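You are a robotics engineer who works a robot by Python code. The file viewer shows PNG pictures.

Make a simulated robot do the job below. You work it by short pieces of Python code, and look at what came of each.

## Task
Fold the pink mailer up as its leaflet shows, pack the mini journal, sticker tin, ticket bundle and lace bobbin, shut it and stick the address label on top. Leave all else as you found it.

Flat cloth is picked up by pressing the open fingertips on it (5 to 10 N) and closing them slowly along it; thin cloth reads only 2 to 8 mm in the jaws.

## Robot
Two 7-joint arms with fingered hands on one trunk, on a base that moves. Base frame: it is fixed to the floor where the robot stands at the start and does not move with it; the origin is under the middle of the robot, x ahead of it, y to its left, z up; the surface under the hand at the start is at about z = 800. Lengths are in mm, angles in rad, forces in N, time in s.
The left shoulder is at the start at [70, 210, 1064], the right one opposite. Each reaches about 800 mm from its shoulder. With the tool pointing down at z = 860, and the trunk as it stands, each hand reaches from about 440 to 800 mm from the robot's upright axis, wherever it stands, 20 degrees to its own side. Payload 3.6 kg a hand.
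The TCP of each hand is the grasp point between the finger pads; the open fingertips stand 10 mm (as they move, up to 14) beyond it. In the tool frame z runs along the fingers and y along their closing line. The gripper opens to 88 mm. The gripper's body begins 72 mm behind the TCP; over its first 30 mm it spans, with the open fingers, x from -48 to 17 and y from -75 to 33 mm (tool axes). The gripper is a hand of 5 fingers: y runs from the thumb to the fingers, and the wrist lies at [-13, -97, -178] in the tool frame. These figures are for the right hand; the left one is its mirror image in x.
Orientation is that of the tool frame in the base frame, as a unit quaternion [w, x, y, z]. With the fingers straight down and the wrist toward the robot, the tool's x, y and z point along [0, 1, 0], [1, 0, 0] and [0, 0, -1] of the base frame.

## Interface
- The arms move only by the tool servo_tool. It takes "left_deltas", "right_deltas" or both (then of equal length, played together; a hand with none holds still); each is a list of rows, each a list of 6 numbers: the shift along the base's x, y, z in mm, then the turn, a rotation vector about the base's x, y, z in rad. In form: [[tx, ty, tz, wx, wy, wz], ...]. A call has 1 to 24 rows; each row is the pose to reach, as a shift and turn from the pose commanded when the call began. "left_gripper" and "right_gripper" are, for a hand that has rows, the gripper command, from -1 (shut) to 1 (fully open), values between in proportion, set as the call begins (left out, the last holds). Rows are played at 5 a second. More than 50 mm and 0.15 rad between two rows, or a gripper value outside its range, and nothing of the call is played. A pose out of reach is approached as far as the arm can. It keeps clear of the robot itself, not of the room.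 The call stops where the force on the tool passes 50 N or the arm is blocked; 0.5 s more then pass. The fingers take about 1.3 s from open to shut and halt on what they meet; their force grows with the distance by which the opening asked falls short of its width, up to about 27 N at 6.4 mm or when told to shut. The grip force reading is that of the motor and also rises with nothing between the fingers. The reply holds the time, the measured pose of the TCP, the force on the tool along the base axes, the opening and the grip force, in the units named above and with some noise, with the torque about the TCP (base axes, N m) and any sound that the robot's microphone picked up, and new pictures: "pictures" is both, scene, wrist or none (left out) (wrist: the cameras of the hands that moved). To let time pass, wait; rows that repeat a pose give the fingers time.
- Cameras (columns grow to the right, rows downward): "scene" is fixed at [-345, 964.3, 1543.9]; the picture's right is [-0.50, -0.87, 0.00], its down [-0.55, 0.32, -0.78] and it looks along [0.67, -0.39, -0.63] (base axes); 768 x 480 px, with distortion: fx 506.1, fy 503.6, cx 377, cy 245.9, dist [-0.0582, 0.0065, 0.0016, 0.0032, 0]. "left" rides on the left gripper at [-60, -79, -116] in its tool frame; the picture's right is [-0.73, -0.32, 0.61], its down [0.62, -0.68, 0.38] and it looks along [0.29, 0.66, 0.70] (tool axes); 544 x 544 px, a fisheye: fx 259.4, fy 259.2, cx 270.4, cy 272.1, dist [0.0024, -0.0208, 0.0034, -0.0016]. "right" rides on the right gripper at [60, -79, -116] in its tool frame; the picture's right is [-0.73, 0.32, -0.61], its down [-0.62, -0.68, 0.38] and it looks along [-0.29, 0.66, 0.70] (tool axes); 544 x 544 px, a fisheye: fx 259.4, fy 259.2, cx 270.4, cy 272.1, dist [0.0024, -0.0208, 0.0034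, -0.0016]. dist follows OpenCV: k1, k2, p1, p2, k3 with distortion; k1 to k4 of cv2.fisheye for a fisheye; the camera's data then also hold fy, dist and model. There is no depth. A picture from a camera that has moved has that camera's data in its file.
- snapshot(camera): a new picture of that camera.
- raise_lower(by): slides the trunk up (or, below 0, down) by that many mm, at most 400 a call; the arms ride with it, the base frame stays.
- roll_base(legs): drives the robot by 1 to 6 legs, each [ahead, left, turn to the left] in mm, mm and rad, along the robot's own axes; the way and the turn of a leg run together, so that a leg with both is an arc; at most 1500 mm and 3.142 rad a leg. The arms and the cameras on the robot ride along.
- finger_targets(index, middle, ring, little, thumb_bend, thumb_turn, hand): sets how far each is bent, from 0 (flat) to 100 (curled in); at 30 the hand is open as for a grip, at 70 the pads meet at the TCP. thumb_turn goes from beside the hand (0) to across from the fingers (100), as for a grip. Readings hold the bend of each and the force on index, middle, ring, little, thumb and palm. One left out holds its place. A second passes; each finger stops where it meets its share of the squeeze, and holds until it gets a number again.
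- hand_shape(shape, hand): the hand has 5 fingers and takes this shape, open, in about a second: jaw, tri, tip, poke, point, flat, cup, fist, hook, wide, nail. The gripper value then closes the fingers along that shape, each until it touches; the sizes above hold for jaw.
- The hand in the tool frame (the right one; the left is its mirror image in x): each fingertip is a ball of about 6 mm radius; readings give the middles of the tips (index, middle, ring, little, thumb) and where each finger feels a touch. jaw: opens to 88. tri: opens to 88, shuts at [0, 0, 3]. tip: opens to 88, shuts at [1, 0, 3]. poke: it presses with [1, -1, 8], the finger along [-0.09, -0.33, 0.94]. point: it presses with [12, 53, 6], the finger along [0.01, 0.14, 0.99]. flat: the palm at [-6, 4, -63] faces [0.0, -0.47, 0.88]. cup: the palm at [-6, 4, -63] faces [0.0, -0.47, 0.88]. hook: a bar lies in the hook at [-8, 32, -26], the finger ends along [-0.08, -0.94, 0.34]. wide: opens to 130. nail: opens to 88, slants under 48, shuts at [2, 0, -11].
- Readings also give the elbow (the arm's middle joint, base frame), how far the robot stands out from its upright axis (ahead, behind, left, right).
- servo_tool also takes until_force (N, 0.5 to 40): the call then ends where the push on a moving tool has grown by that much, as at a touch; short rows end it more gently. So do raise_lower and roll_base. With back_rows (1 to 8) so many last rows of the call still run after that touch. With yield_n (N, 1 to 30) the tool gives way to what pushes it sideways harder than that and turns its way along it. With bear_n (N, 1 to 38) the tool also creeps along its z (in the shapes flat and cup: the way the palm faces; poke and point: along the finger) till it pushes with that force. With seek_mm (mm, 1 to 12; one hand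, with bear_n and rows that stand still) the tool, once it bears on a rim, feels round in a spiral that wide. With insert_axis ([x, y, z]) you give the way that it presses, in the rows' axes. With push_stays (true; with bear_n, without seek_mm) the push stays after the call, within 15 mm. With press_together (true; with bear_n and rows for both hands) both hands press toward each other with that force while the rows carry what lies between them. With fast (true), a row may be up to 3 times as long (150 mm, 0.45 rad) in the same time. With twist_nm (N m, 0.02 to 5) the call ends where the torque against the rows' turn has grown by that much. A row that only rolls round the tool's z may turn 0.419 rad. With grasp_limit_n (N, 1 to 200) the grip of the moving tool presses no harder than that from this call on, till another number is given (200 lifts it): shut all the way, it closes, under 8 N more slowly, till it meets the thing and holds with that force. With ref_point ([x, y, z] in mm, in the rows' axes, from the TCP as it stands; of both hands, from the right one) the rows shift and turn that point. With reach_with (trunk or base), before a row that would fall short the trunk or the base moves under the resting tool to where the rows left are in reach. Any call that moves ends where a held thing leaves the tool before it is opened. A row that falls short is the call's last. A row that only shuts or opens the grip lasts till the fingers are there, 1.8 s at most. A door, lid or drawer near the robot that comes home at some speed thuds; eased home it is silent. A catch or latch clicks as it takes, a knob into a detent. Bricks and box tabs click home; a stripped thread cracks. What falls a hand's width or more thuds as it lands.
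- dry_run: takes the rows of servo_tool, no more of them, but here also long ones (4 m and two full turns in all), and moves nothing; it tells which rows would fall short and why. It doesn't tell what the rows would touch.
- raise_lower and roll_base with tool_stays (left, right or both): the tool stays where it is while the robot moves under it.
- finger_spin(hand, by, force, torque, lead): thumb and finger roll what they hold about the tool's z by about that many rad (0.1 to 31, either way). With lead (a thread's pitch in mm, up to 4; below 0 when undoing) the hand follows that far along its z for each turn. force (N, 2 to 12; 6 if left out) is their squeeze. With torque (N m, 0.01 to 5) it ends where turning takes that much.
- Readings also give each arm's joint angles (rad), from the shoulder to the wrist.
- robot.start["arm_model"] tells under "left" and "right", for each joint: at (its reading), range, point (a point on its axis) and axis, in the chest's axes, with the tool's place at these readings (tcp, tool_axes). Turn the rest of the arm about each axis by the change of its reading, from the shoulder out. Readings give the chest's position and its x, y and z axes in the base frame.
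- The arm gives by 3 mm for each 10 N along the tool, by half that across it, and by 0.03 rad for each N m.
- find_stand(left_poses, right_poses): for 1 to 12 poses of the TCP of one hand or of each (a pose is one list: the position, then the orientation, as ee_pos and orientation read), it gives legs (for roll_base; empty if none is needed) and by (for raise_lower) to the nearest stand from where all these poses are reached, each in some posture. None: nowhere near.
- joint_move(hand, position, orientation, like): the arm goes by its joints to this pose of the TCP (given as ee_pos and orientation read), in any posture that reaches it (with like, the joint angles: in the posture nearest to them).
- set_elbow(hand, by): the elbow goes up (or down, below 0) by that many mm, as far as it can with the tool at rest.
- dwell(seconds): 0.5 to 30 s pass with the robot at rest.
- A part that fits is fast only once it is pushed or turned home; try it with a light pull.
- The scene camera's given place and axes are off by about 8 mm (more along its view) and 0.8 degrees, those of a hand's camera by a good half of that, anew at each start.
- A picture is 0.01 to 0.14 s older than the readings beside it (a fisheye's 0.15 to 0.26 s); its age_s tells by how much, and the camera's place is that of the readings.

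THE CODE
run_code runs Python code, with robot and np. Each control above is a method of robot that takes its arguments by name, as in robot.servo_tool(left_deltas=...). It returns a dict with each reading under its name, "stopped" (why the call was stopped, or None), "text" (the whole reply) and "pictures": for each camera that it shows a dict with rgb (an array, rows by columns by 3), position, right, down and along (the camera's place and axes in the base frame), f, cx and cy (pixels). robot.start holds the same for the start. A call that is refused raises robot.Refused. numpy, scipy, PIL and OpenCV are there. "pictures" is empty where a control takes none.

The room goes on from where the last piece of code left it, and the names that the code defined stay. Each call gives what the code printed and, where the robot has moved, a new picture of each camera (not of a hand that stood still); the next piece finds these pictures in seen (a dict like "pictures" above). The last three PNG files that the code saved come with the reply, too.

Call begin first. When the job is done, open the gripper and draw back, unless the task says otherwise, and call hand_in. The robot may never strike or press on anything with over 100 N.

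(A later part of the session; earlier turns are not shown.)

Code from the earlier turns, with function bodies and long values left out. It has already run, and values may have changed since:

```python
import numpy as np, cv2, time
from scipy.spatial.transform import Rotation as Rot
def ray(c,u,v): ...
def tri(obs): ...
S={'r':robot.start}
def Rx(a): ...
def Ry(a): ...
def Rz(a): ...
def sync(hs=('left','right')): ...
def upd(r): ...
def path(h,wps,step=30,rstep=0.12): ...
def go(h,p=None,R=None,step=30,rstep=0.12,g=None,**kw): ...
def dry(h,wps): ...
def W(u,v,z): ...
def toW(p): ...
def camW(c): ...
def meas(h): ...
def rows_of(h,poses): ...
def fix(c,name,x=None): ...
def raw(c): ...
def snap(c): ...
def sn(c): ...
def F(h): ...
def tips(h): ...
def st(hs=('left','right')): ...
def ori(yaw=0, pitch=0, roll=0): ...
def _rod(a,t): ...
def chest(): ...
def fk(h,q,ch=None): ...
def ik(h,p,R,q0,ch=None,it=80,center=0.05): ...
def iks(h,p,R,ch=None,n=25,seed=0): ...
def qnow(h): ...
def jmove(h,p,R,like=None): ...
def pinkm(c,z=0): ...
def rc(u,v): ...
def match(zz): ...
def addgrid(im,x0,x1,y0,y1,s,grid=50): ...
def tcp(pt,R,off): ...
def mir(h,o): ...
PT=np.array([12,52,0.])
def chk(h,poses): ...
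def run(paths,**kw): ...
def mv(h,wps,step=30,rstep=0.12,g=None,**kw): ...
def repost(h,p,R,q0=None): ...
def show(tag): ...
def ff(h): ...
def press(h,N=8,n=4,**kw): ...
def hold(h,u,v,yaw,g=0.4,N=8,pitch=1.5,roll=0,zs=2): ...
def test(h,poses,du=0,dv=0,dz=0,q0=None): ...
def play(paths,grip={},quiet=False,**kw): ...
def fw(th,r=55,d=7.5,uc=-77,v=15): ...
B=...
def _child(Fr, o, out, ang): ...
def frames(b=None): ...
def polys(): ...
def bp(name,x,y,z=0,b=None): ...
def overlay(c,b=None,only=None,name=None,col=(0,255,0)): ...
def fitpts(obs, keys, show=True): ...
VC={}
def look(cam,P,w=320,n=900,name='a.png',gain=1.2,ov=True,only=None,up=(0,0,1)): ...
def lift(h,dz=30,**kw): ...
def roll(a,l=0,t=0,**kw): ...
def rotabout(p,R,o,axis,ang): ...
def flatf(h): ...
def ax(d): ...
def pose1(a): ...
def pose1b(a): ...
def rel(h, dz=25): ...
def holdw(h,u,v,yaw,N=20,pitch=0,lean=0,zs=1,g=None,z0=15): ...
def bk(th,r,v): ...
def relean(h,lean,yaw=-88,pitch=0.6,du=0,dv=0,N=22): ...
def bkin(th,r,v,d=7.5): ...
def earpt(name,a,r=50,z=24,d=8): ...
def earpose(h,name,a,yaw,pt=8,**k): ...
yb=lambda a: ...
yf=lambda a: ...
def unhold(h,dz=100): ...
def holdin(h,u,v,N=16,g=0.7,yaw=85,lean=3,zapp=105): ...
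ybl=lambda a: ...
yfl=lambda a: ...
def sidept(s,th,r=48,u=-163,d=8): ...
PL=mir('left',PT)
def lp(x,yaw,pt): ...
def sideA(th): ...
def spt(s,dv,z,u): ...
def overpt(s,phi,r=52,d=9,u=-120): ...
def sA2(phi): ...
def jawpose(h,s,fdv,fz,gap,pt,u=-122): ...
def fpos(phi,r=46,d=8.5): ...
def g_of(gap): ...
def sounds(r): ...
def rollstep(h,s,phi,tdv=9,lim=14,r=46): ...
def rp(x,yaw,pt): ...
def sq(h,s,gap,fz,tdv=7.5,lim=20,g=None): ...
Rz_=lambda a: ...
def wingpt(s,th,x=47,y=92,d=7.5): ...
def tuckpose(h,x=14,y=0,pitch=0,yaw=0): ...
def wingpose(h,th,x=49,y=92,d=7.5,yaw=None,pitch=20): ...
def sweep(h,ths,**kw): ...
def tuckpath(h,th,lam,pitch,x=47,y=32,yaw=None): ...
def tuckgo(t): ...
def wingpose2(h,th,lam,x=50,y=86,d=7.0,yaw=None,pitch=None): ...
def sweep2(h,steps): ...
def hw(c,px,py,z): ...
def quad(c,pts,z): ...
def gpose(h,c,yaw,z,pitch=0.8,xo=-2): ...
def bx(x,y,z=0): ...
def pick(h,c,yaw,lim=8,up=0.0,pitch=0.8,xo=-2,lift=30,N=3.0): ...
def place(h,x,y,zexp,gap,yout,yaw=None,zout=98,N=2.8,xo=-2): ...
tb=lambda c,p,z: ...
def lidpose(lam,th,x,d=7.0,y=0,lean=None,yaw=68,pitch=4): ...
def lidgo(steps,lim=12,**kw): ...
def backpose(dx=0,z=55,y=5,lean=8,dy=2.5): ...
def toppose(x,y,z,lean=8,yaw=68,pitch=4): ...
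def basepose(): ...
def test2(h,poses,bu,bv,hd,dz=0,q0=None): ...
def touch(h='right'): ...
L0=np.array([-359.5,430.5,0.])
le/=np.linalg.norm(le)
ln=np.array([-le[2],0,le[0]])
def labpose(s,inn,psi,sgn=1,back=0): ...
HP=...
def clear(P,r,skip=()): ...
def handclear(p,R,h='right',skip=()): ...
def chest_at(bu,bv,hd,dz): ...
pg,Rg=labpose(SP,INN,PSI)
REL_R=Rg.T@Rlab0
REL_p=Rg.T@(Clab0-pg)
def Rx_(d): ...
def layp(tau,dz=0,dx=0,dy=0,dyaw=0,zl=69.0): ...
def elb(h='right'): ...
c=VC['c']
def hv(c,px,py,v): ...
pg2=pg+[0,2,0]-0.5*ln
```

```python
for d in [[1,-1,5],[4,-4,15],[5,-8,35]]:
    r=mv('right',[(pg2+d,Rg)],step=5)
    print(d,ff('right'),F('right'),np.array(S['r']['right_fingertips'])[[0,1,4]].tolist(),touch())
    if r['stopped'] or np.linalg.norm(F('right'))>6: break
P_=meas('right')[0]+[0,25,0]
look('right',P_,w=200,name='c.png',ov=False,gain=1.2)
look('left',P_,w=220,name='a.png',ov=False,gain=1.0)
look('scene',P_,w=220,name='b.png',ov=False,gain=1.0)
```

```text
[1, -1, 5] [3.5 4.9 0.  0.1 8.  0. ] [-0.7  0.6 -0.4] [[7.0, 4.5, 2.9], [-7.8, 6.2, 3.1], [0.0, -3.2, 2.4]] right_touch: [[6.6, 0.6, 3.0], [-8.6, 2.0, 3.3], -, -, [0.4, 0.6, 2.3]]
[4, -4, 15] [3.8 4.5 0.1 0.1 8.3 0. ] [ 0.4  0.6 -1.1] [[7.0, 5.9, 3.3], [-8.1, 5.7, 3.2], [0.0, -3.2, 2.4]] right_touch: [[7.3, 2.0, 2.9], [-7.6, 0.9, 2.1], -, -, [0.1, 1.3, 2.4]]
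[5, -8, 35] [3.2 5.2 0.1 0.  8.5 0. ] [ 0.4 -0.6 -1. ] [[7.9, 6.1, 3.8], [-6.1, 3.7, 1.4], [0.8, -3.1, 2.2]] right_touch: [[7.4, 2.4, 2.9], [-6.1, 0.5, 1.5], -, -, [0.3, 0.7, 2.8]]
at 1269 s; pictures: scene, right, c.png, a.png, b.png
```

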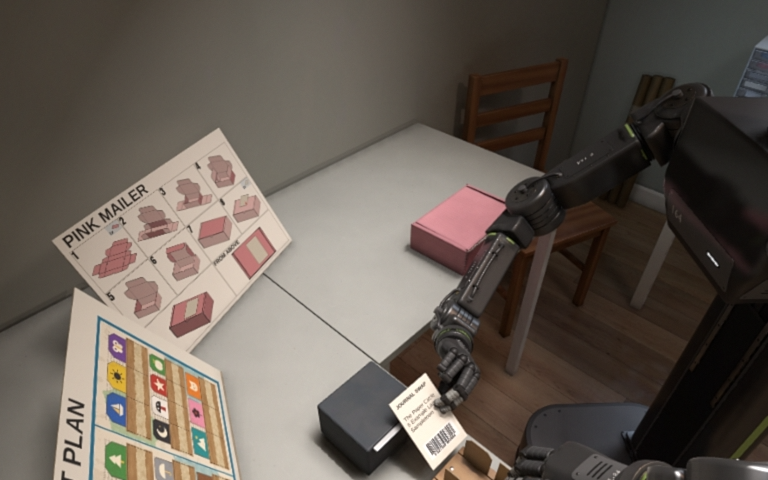

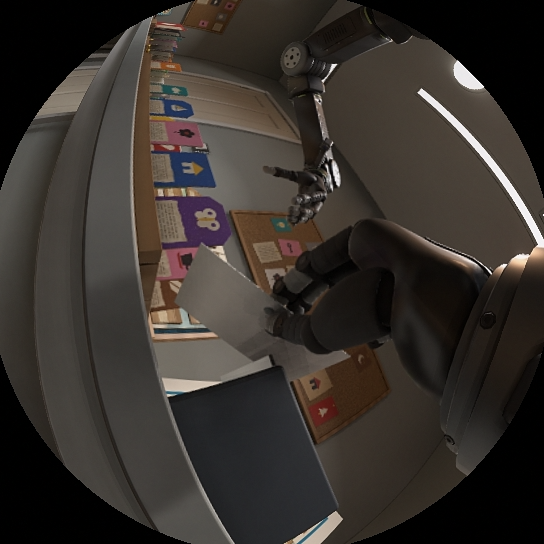

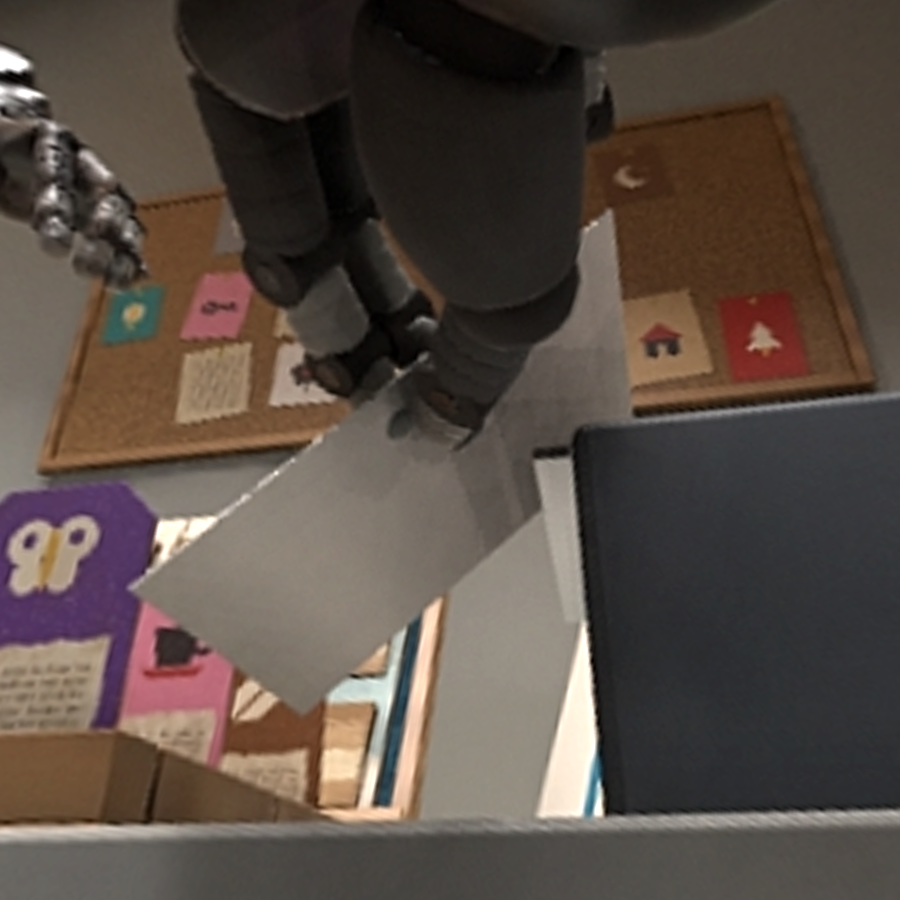

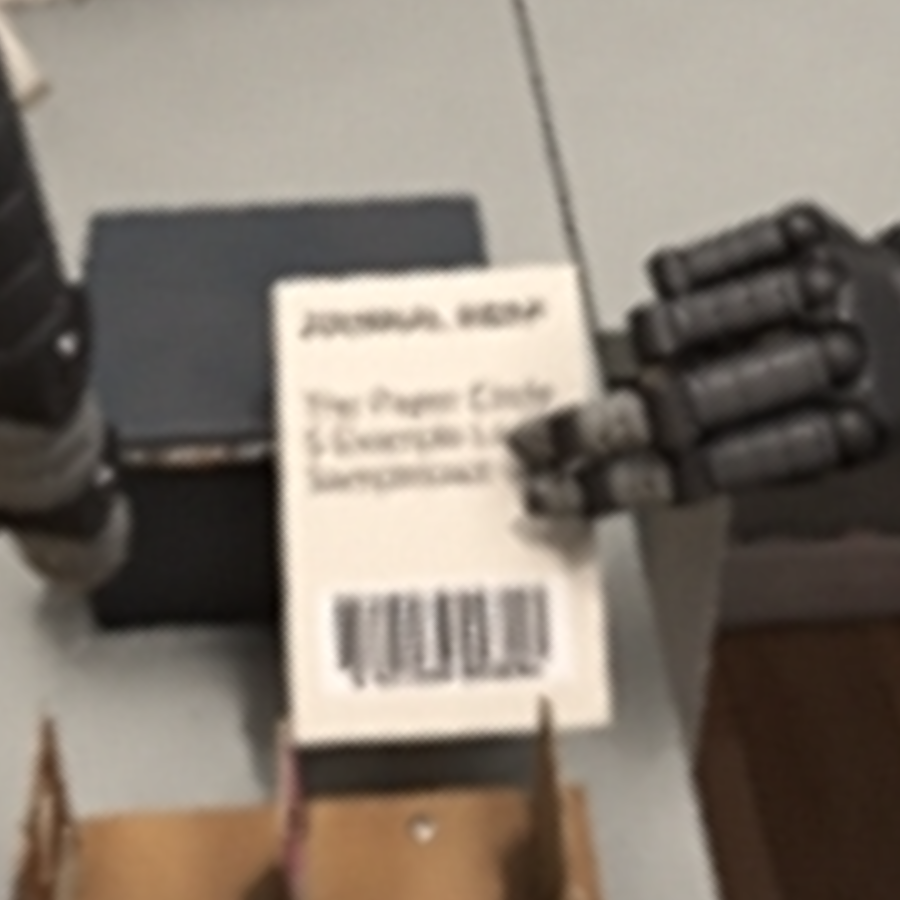

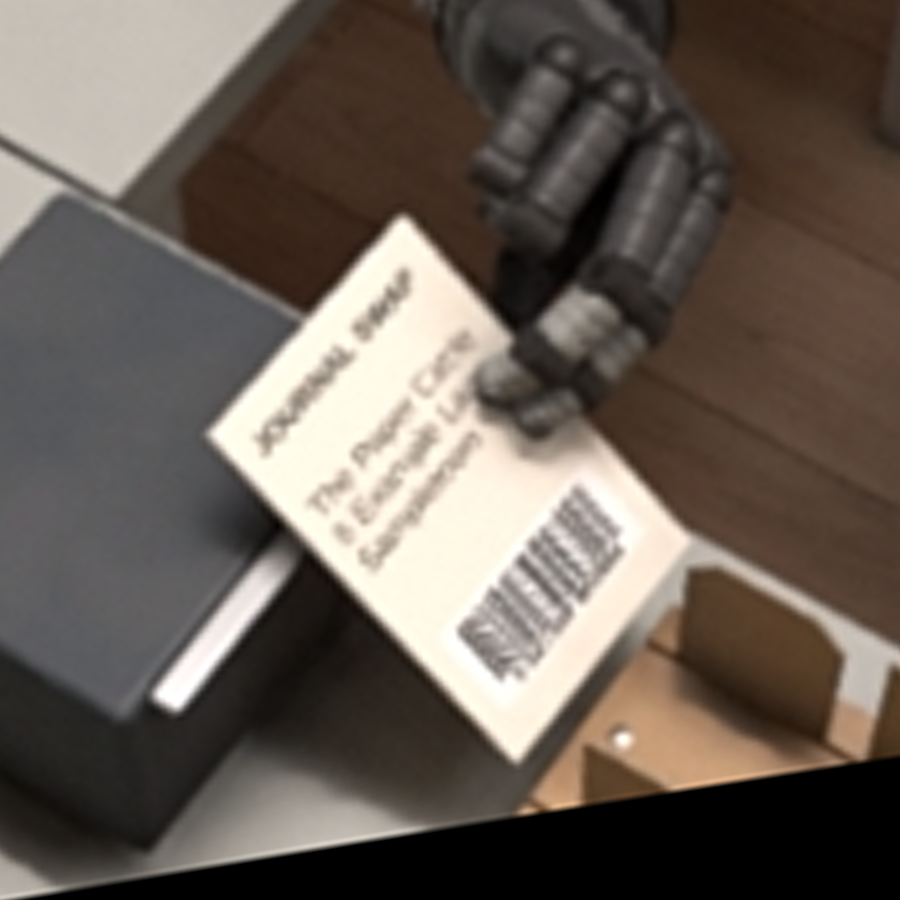

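```python
R15=layp(20)[1]
PP=[(pg2+[8,-12,80],Rg),(pg2+[25,-15,135],Rg),(np.array([-150,350,215.]),R15)]
q=np.array(S['r']['right_joint angles'])
for p_,R_ in PP:
    q,e,mg,pts=ik('right',p_,R_,q,it=120,center=0.0); print(q.round(2).tolist(),round(e),round(mg,2),pts[3],pts[5],handclear(p_,R_)[0])
r=mv('right',PP[:2],step=14)
print(ff('right'),touch()); st('right')
if not r['stopped'] and ff('right')[4]>3:
    r=mv('right',PP[2:],step=18,rstep=0.09)
    print(ff('right'),touch()); st('right')
P_=meas('right')[0]+[0,25,0]
look('right',P_,w=200,name='c.png',ov=False,gain=1.2)
look('scene',P_,w=220,name='b.png',ov=False,gain=1.0)
```

```text
[0.93, 0.18, -1.44, 1.16, 0.42, 0.67, -0.26] 0 0.58 [-165.7  -21.4  177.1] [-205.2  255.6   91.2] ((35, 'disp'), 0)
[1.02, 0.27, -1.42, 1.31, 0.44, 0.57, -0.2] 0 0.67 [-139.3  -30.7  201.3] [-188.2  252.6  146.2] ((88, 'disp'), 1)
[0.99, 0.64, -1.28, 1.59, 0.86, 0.38, 0.28] 0 0.93 [ -88.3 -133.7  218.8] [-95.4 157.  184.6] ((72, 'box'), 16)
[3.8 4.1 0.  0.  8.  0. ] right_touch: [[8.4, 2.9, 2.8], [-7.3, -0.5, 2.8], -, -, [-0.2, 0.6, 1.9]]
right p [-289.3  424.3  180.1] F [0.6 0.7 0.3] gap 0.0 ff [3.8, 4.1, 0.0, 0.0, 8.0, 0.0] q [1.01, 0.27, -1.42, 1.32, 0.46, 0.56, -0.22] elb [-138.  -32.  200.]
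[3.7 5.5 0.  0.  9.1 0. ] right_touch: [[7.8, 2.1, 2.9], [-6.0, 0.3, 2.1], -, -, [-0.9, 1.5, 2.8]]
right p [-150.3  347.7  212.4] F [-0.8 -0.2  0.7] gap 0.0 ff [3.7, 5.5, 0.0, 0.0, 9.1, 0.0] q [0.98, 0.65, -1.28, 1.59, 0.88, 0.39, 0.27] elb [ -88. -139.  217.]
at 1274 s; pictures: scene, right, c.png, b.png
```

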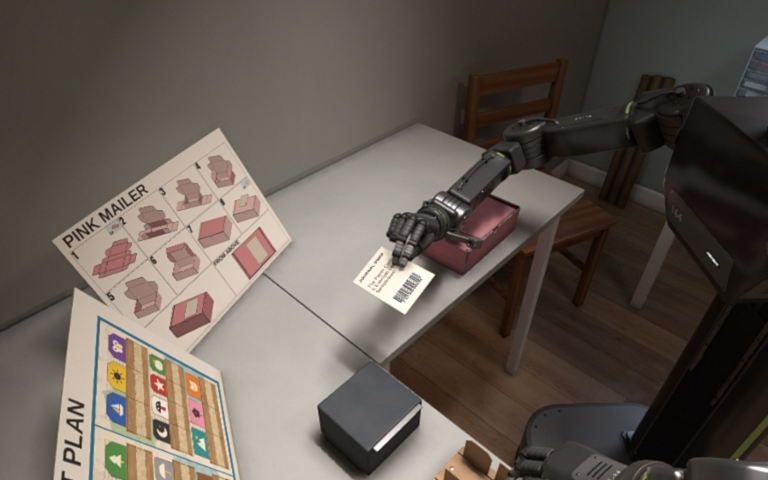

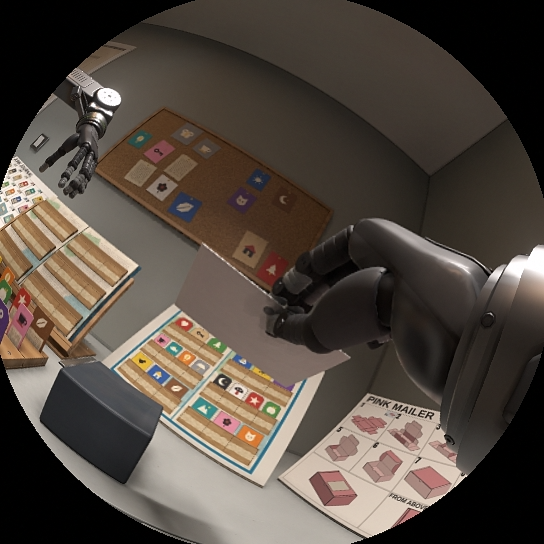

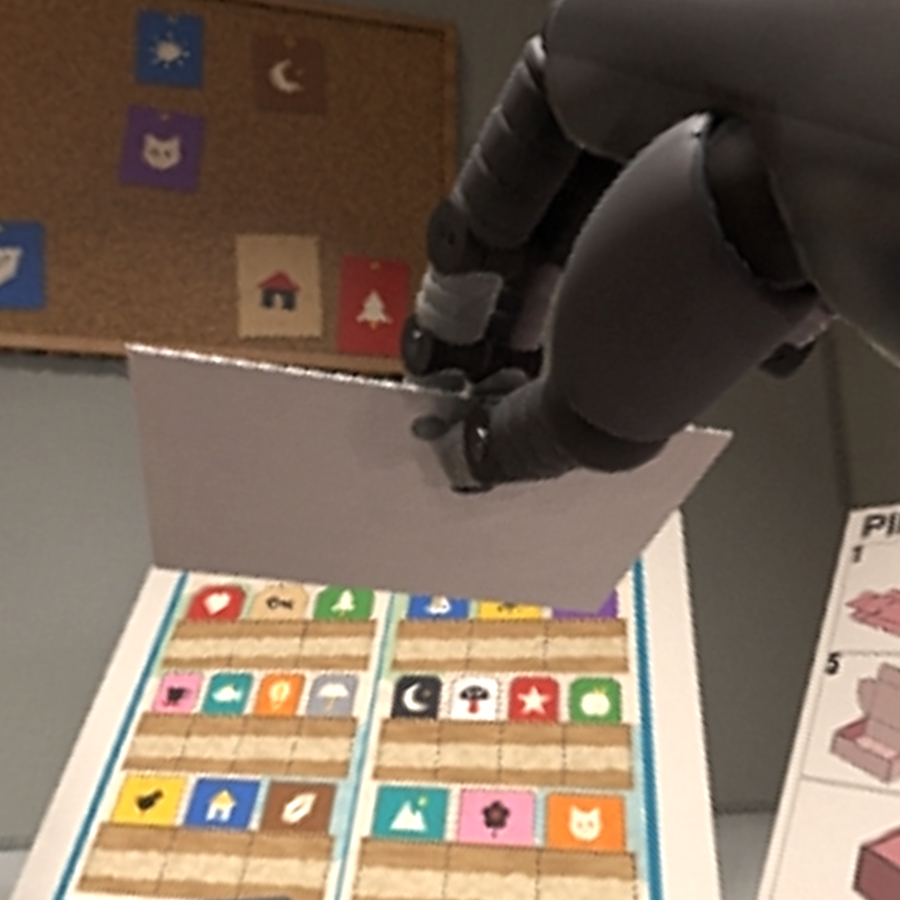

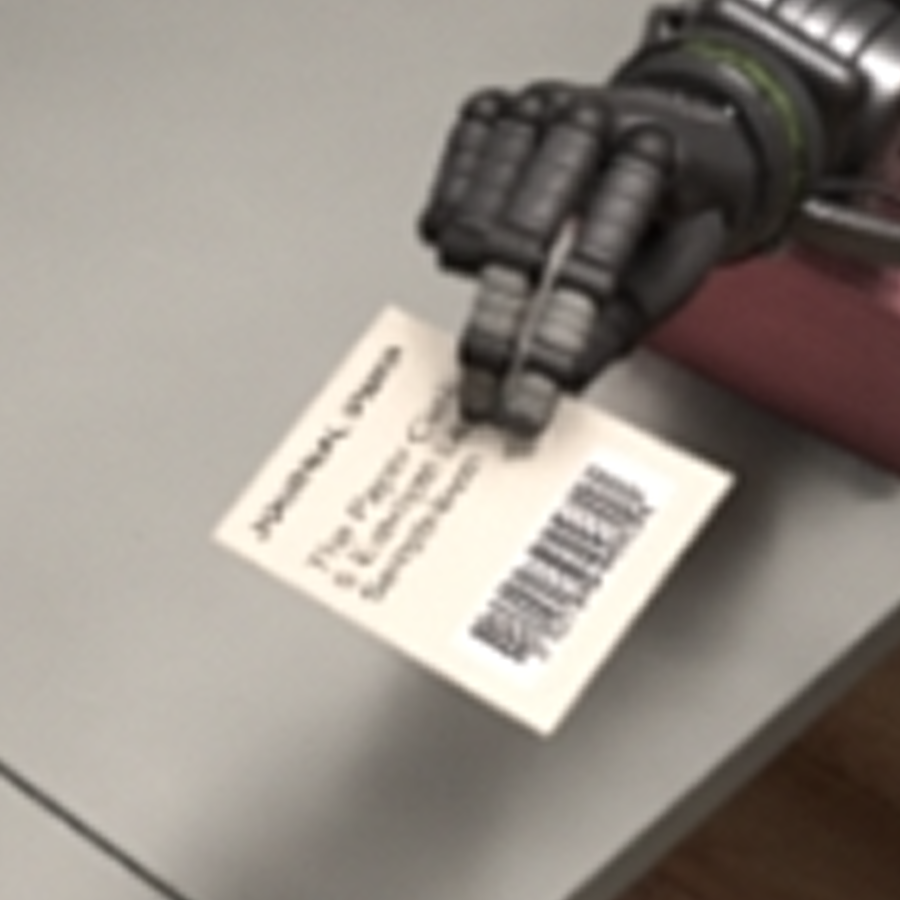

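```python
roll(0,0,np.radians(-25.4)); print(ff('right')); roll(48,-90,0)
st(); print(touch())
for i in range(2): upd(robot.hand_shape(shape='point',hand='left'))
sync(['left']); print(S['r']['left_fingertips'],PL,PT)
```

```text
base [-558.9  -81.4] 20.0 None
[3.1 5.4 0.  0.  8.4 0.1]
base [-482.9 -151.3] 19.7 None
left p [-198.   380.8  235.1] F [ 0.6 -0.6 -0.3] gap 87.6 ff [0.0, 0.0, 0.1, 0.0, 0.0, 0.0] q [1.56, 1.51, -1.38, 1.71, 2.05, -1.28, -0.81] elb [-551.  372.  364.]
right p [ 71.4  61.9 213.7] F [ 0.6 -0.4  0.4] gap 0.0 ff [3.1, 5.4, 0.1, 0.0, 8.6, 0.1] q [0.98, 0.65, -1.28, 1.59, 0.88, 0.39, 0.27] elb [ -78. -403.  219.]
right_touch: [[8.7, 3.3, 3.4], [-5.8, 0.1, 2.1], -, -, [0.7, 1.2, 2.5]]
[[-12.9, 53.5, -0.3], [8.4, -6.5, -47.9], [20.9, -9.1, -53.2], [30.7, -8.8, -56.0], [-15.0, 25.5, -23.4]] [-12.  52.   0.] [12. 52.  0.]
at 1281 s; pictures: scene, right, left
```

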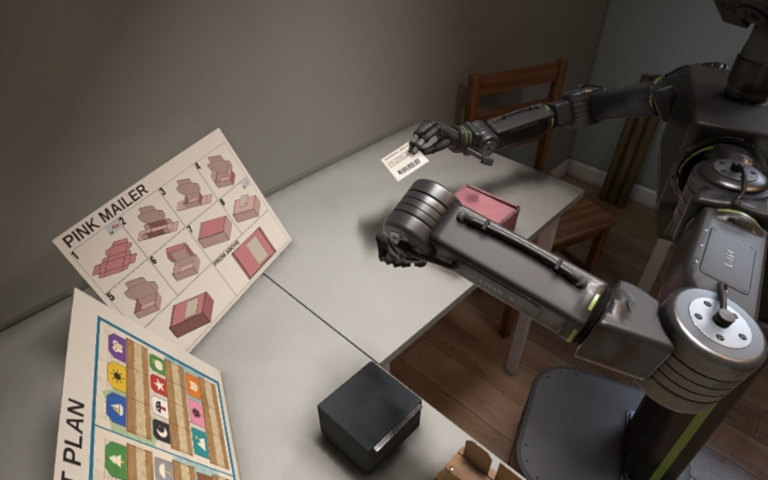

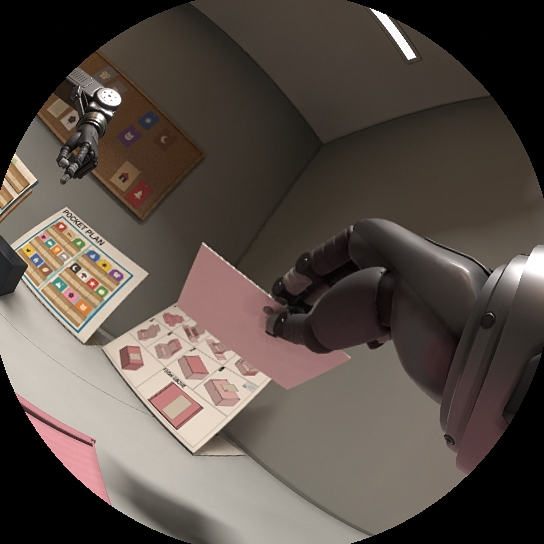

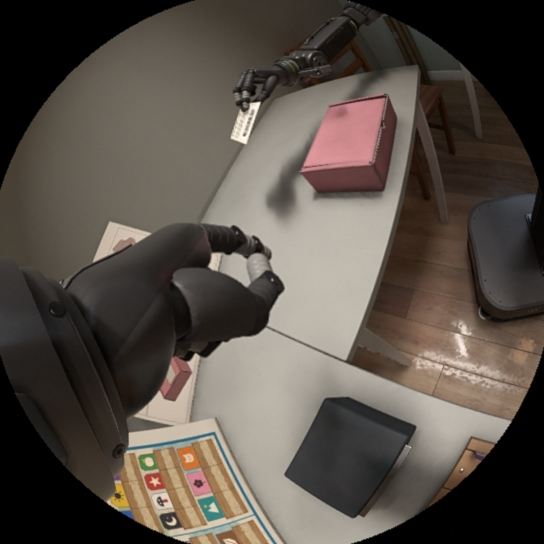

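```python
def lp(P,yaw=-60,pitch=4,lean=0):
    R=Ry(-lean)@ori(yaw,pitch); return (tcp(P,R,PL),R)
PLs=[lp([-80,230,190],-45),lp([-10,110,160],-55)]
test('left',PLs+[lp([-40,14,80],-60)],q0=S['r']['left_joint angles'])
test('right',[layp(28,60),layp(28,30),layp(28,0)],q0=S['r']['right_joint angles'])
r=mv('right',[layp(28,70),layp(28,30)],step=20,rstep=0.09)
r=mv('left',PLs,step=25,until_force=8)
st(); print(touch())
look('left',bx(0,0,75),w=300,name='a.png',ov=False,gain=1.0,up=(1,0,0))
look('right',bx(0,-20,100),w=260,name='c.png',ov=False,gain=1.1)
look('scene',bx(0,0,75),w=330,name='b.png',ov=False,gain=1.0)
```

```text
left 0 0 0 
   [1.45 1.25 -1.43 1.75 2.01 -1.04 -0.76] e0 m0.37 elb[-469, 376, 349]
   [1.43 0.88 -1.47 1.65 1.90 -0.97 -0.67] e0 m0.45 elb[-360, 348, 331]
   [1.22 0.77 -1.47 1.81 1.61 -0.83 -0.50] e0 m0.58 elb[-341, 328, 279]
right 0 0 0 
   [1.00 0.94 -1.46 1.75 0.22 0.72 0.96] e0 m0.69 elb[-102, -484, 251]
   [0.84 0.89 -1.32 1.68 0.08 0.76 1.01] e0 m0.66 elb[-114, -478, 221]
   [0.74 0.84 -1.24 1.59 -0.01 0.81 1.02] e0 m0.61 elb[-124, -469, 198]
left p [-30.1 158.3 156.5] F [ 0.2  0.  -0.1] gap 0.0 ff [0.0, 0.0, 0.0, 0.0, 0.1, 0.0] q [1.41, 0.88, -1.45, 1.67, 1.87, -0.97, -0.65] elb [-360.  347.  332.]
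right p [-29.1 -40.9 131.8] F [-1.   0.2  0.6] gap 0.0 ff [3.2, 4.4, 0.0, 0.1, 7.7, 0.1] q [1.16, 0.9, -1.77, 1.67, 0.47, 0.82, 0.71] elb [ -87. -468.  271.]
right_touch: [[8.0, 2.1, 3.3], [-6.6, 0.0, 2.9], -, -, [-0.3, 1.2, 2.3]]
at 1295 s; pictures: scene, right, left, a.png, c.png, b.png
```

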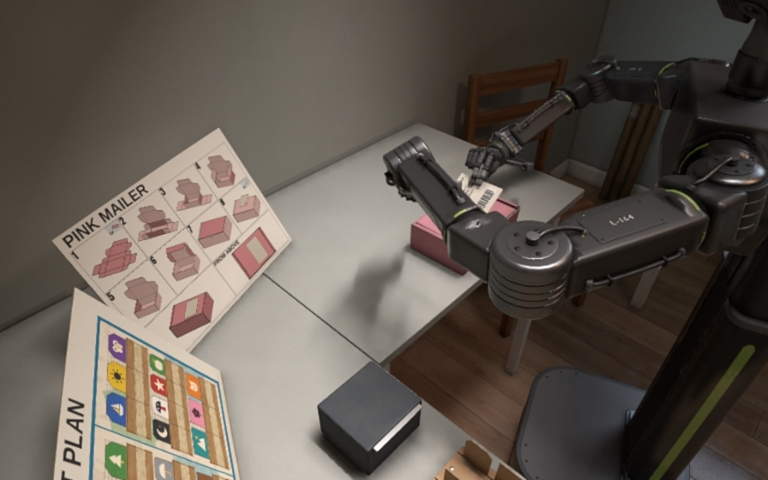

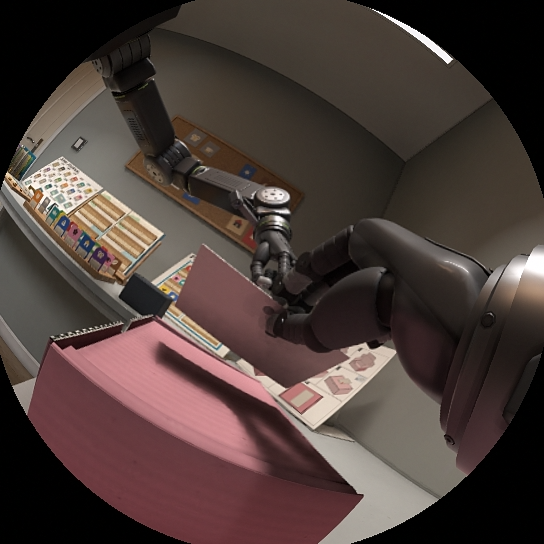

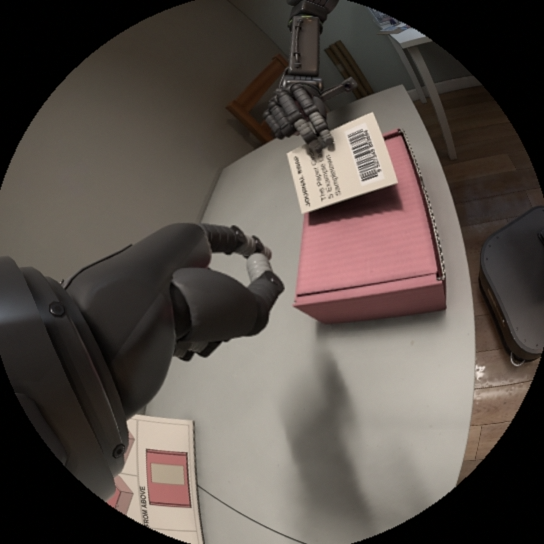

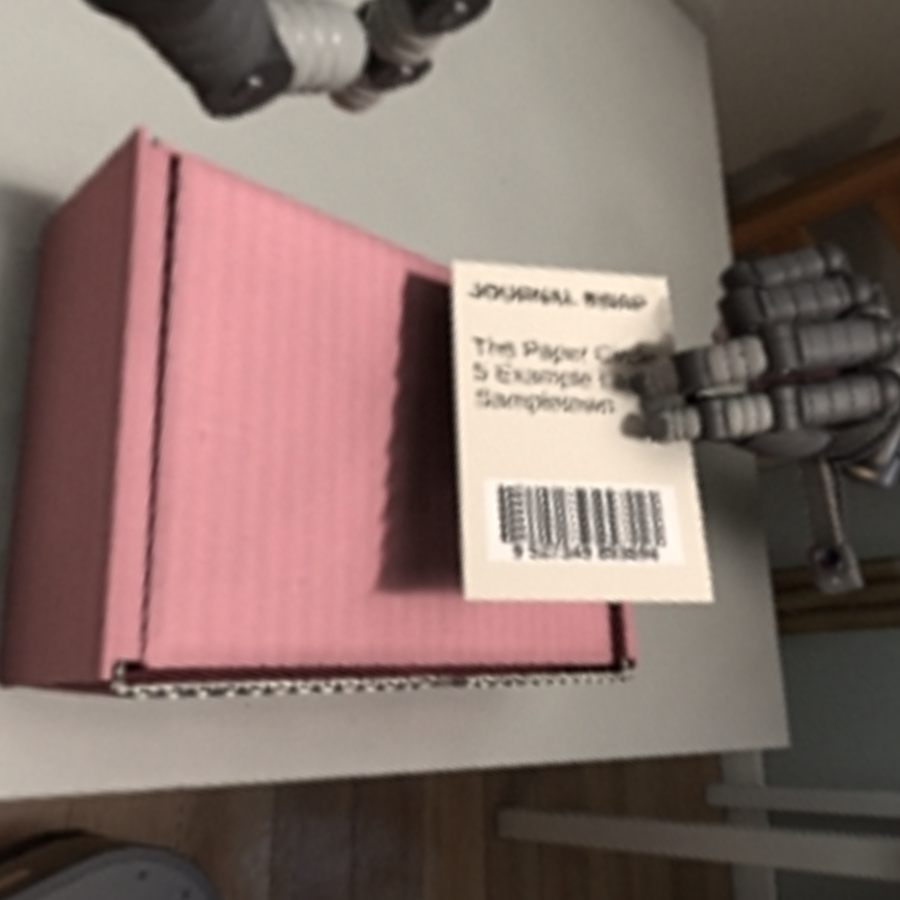

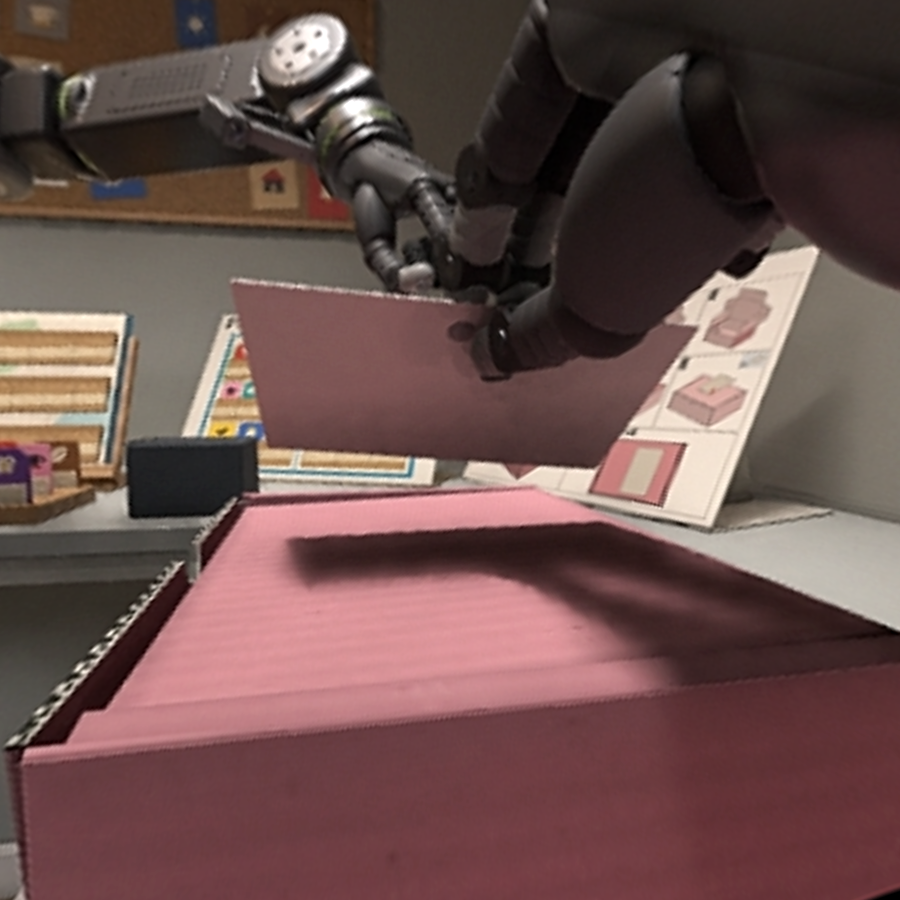

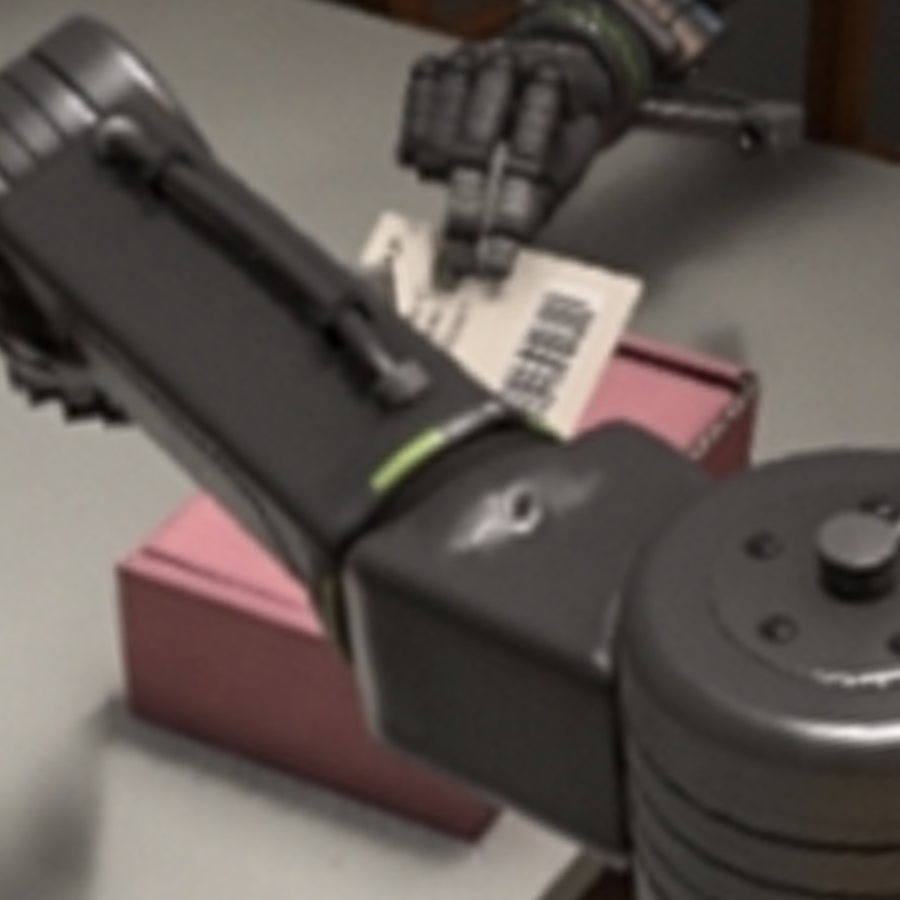

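```python
from scipy.optimize import least_squares
def rayd(c,px,py):
    d=np.array(ray(c,px,py),float); d=d[1] if d.ndim==2 else d; return d/np.linalg.norm(d)
LC=np.array([[57,38,0],[57,-38,0],[-57,-38,0],[-57,38,0.]])
def fitlab(obs,C0,R0):
    def res(x):
        R=Rot.from_rotvec(x[3:]).as_matrix()@R0; out=[]
        for c,i,px,py in obs:
            P=C0+x[:3]+R@LC[i]-np.array(c['position']); out+=list(np.cross(P,rayd(c,px,py)))
        return out
    s=least_squares(res,np.zeros(6)); R=Rot.from_rotvec(s.x[3:]).as_matrix()@R0
    return C0+s.x[:3],R,np.abs(s.fun).max()
def tob(P):
    O,Rb=frames()['base']; q=Rb.T@(np.array(P)-O); q[2]=P[2]; return q
def showlab(C,R,e):
    print('err',round(e,1),'corners',[tob(C+R@k).round(1).tolist() for k in LC],'ypr',Rot.from_matrix(R).as_euler('ZYX',degrees=True).round(1))
a,c=VC['a'],VC['c']
oa=[(a,0,452,262),(a,1,667,277),(a,2,713,602),(a,3,466,599)]; oc=[(c,0,591,467),(c,1,699,325),(c,2,231,280),(c,3,269,445)]
p,R=meas('right'); C0=p+R@REL_p; R0=R@REL_R
showlab(C0,R0,0)
for o in [oa,oc,oa+oc]: showlab(*fitlab(o,C0,R0))
print('box a',[tob(hw(a,*k,z)).round(1).tolist() for k,z in [((140,128),70),((103,678),70),((634,668),70),((178,155),71),((147,668),66),((611,662),66)]])
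print('box c',[tob(hw(c,*k,z)).round(1).tolist() for k,z in [((22,760),70),((900,662),70),((240,495),70),((535,488),70)]])
print(tri([(a,634,668),(c,22,760)])[0],tob(tri([(a,634,668),(c,22,760)])[0]),tob(tri([(a,140,128),(c,535,488)])[0]),tob(tri([(a,103,678),(c,240,495)])[0]))
```

```text
err 0 corners [[57.3, 19.0, 101.5], [56.0, -48.1, 137.2], [-57.9, -48.0, 133.3], [-56.6, 19.2, 97.7]] ypr [  2.9  -1.9 -28. ]
err 0.2 corners [[61.0, 8.4, 88.0], [58.9, -53.7, 131.9], [-54.3, -43.6, 140.9], [-52.2, 18.5, 97.0]] ypr [ -2.1   4.5 -35.4]
err 0.5 corners [[60.0, 10.4, 90.4], [57.1, -52.5, 132.9], [-56.0, -41.5, 141.7], [-53.2, 21.4, 99.2]] ypr [ -2.6   4.4 -34.1]
err 0.9 corners [[60.1, 10.8, 90.2], [57.9, -52.0, 132.9], [-55.3, -41.9, 141.9], [-53.1, 20.9, 99.2]] ypr [ -2.1   4.5 -34.3]
box a [[73.4, 110.1, 70.0], [-70.7, 110.7, 70.0], [-72.5, -106.3, 70.0], [69.4, 99.3, 71.0], [-68.6, 98.2, 66.0], [-69.9, -96.5, 66.0]]
box c [[-74.4, -109.6, 70.0], [57.3, -110.9, 70.0], [-71.8, 107.1, 70.0], [71.6, 97.9, 70.0]]
[-107.9 -112.7   69.2] [ -73.6 -108.5   69.2] [ 75.5 109.   68. ] [-71.4 110.4  69.5]
at 1295 s; pictures: none, as the robot has not moved
```

```python
Cl,Rl,_=fitlab(oa+oc,C0,R0)
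p,R=meas('right'); REL_R=R.T@Rl; REL_p=R.T@(Cl-p)
Pb=bx(0.8,0.5); B['u'],B['v']=Pb[0],Pb[1]; B['yaw']=2.6
HP_open=HP; HP=[((o[0],o[1]+(11 if i<2 else 6),o[2]),r) if i<3 else (o,r) for i,(o,r) in enumerate(HP_open)]
for tau in [26,28,30,32,34]: print(tau,layp(tau)[0],handclear(*layp(tau)))
TAU=31
r=mv('right',[layp(TAU,22),layp(TAU,8)],step=8,rstep=0.06)
print(ff('right'),F('right'))
look('left',bx(0,-10,75),w=260,name='a.png',ov=False,gain=1.0,up=(1,0,0))
look('right',bx(0,-20,85),w=240,name='c.png',ov=False,gain=1.2)
```

```text
26 [-31.6 -41.9  98.5] [((2, 'box'), 2), ((4, 'box'), 3), ((11, 'box'), 1)]
28 [-31.8 -40.9 100.6] [((6, 'box'), 2), ((8, 'box'), 3), ((14, 'box'), 1)]
30 [-31.9 -39.8 102.7] [((10, 'box'), 2), ((12, 'box'), 3), ((16, 'box'), 1)]
32 [-32.  -38.6 104.8] [((13, 'box'), 2), ((16, 'box'), 3), ((19, 'box'), 1)]
34 [-32.1 -37.3 106.7] [((17, 'box'), 2), ((20, 'box'), 3), ((22, 'box'), 0)]
[3.4 4.5 0.1 0.1 7.6 0. ] [-0.3 -0.6  0. ]
at 1297 s; pictures: scene, right, a.png, c.png
```

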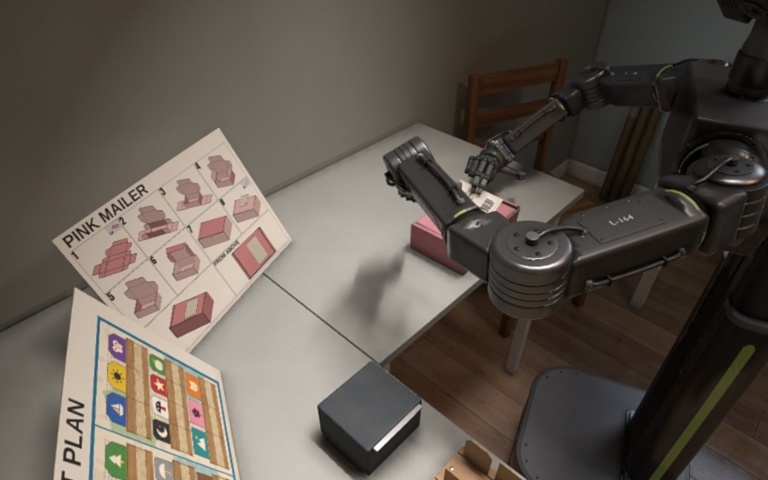

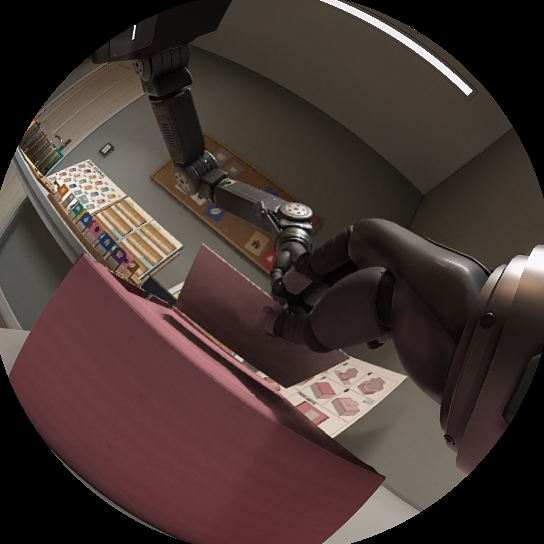

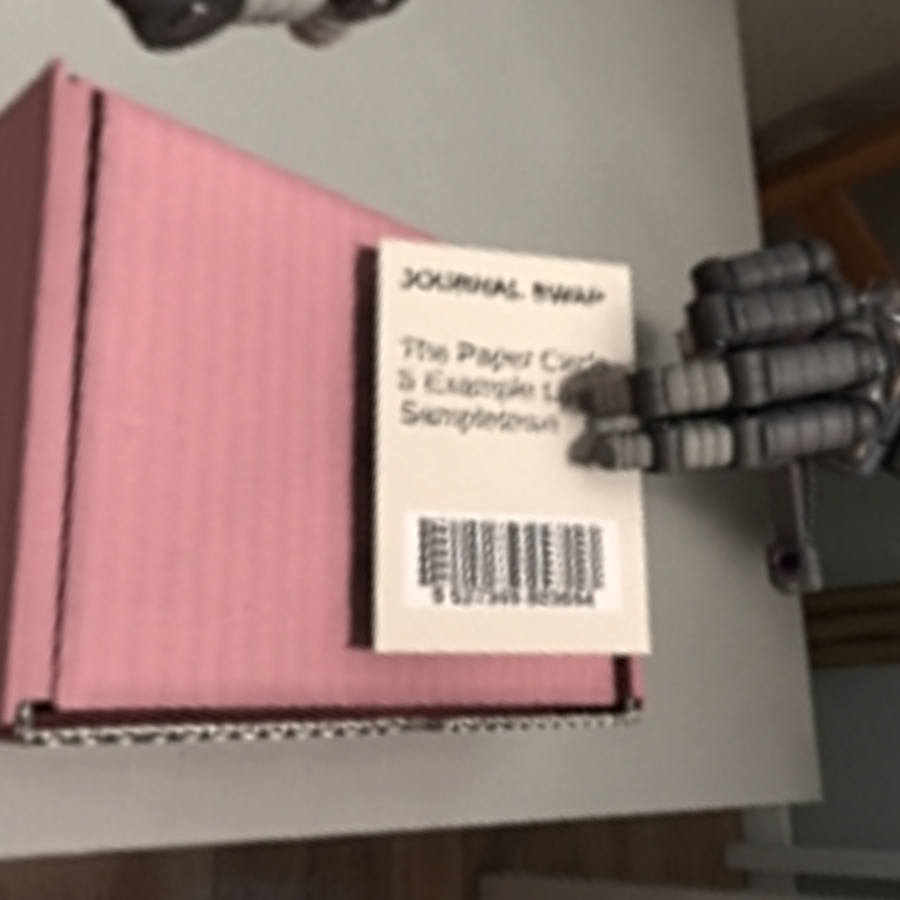

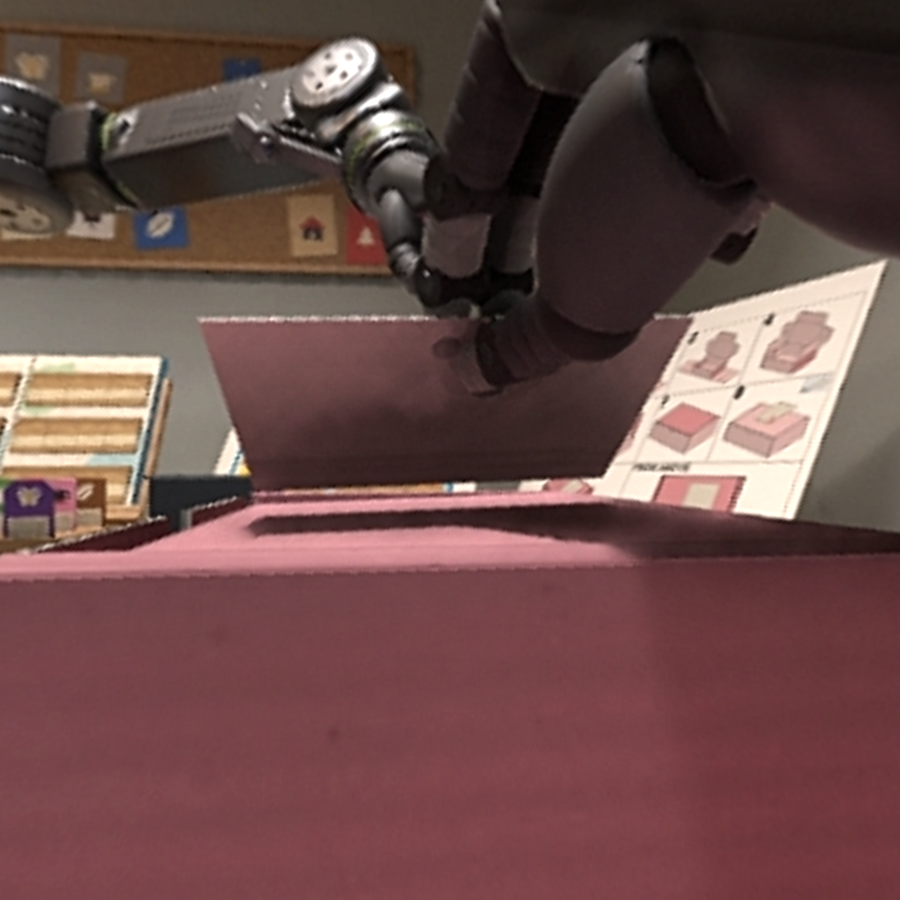

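```python
a,c=VC['a'],VC['c']
oa=[(a,0,381,239),(a,1,630,266),(a,2,652,653),(a,3,372,650)]; oc=[(c,0,603,478),(c,1,693,317),(c,2,198,320),(c,3,252,490)]
p,R=meas('right'); C0=p+R@REL_p; R0=R@REL_R
showlab(C0,R0,0)
for o in [oa,oc,oa+oc]: showlab(*fitlab(o,C0,R0))
print('box a',[tob(hw(a,*k,z)).round(1).tolist() for k,z in [((58,59),70),((644,708),70),((103,91),71),((56,708),66),((614,708),66)]])
```

```text
err 0 corners [[56.5, 19.1, 79.6], [55.3, -45.8, 119.1], [-58.7, -46.0, 115.2], [-57.4, 19.0, 75.7]] ypr [  2.7  -2.  -31.3]
err 0.3 corners [[56.2, 18.4, 77.2], [54.0, -45.4, 118.5], [-60.0, -42.7, 116.6], [-57.7, 21.1, 75.4]] ypr [  1.2  -0.9 -32.9]
err 0.5 corners [[57.5, 17.5, 76.6], [54.9, -47.4, 116.1], [-59.0, -45.2, 112.3], [-56.4, 19.7, 72.9]] ypr [  1.5  -1.9 -31.3]
err 1.4 corners [[57.0, 17.0, 76.5], [55.0, -47.6, 116.5], [-59.0, -46.2, 112.9], [-56.9, 18.4, 72.9]] ypr [  1.9  -1.8 -31.8]
box a [[72.0, 110.6, 70.0], [-73.5, -108.6, 70.0], [68.3, 100.0, 71.0], [-70.9, 98.9, 66.0], [-73.2, -96.6, 66.0]]
at 1297 s; pictures: none, as the robot has not moved
```

```python
kw=dict(dx=-1.2,dy=1.0,dyaw=0.8)
r=mv('right',[layp(TAU,4,**kw),layp(TAU,1.0,**kw)],step=2,rstep=0.06)
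print(ff('right'),F('right'),touch())
r=mv('left',[lp(bx(0,30,125),-60),lp(bx(0,14.5,100),-60),lp(bx(0,14.5,90),-60)],step=15,until_force=4)
print(ff('left'),F('left'),tob(tips('left')[0]))
look('left',bx(0,0,75),w=220,name='a.png',ov=False,gain=1.1,up=(1,0,0))
look('right',bx(0,-20,85),w=240,name='c.png',ov=False,gain=1.2)
look('scene',bx(0,0,80),w=260,name='b.png',ov=False,gain=1.1)
```

```text
[3.4 4.3 0.1 0.  7.7 0. ] [-0.4 -0.6  0.1] right_touch: [[7.9, 2.1, 3.3], [-6.8, 0.6, 2.2], -, -, [0.4, 0.6, 2.3]]
[0.1 0.  0.  0.  0.  0.1] [-1.   0.3  0. ] [-0.1 10.7 89.5]
at 1304 s; pictures: scene, right, left, a.png, c.png, b.png
```

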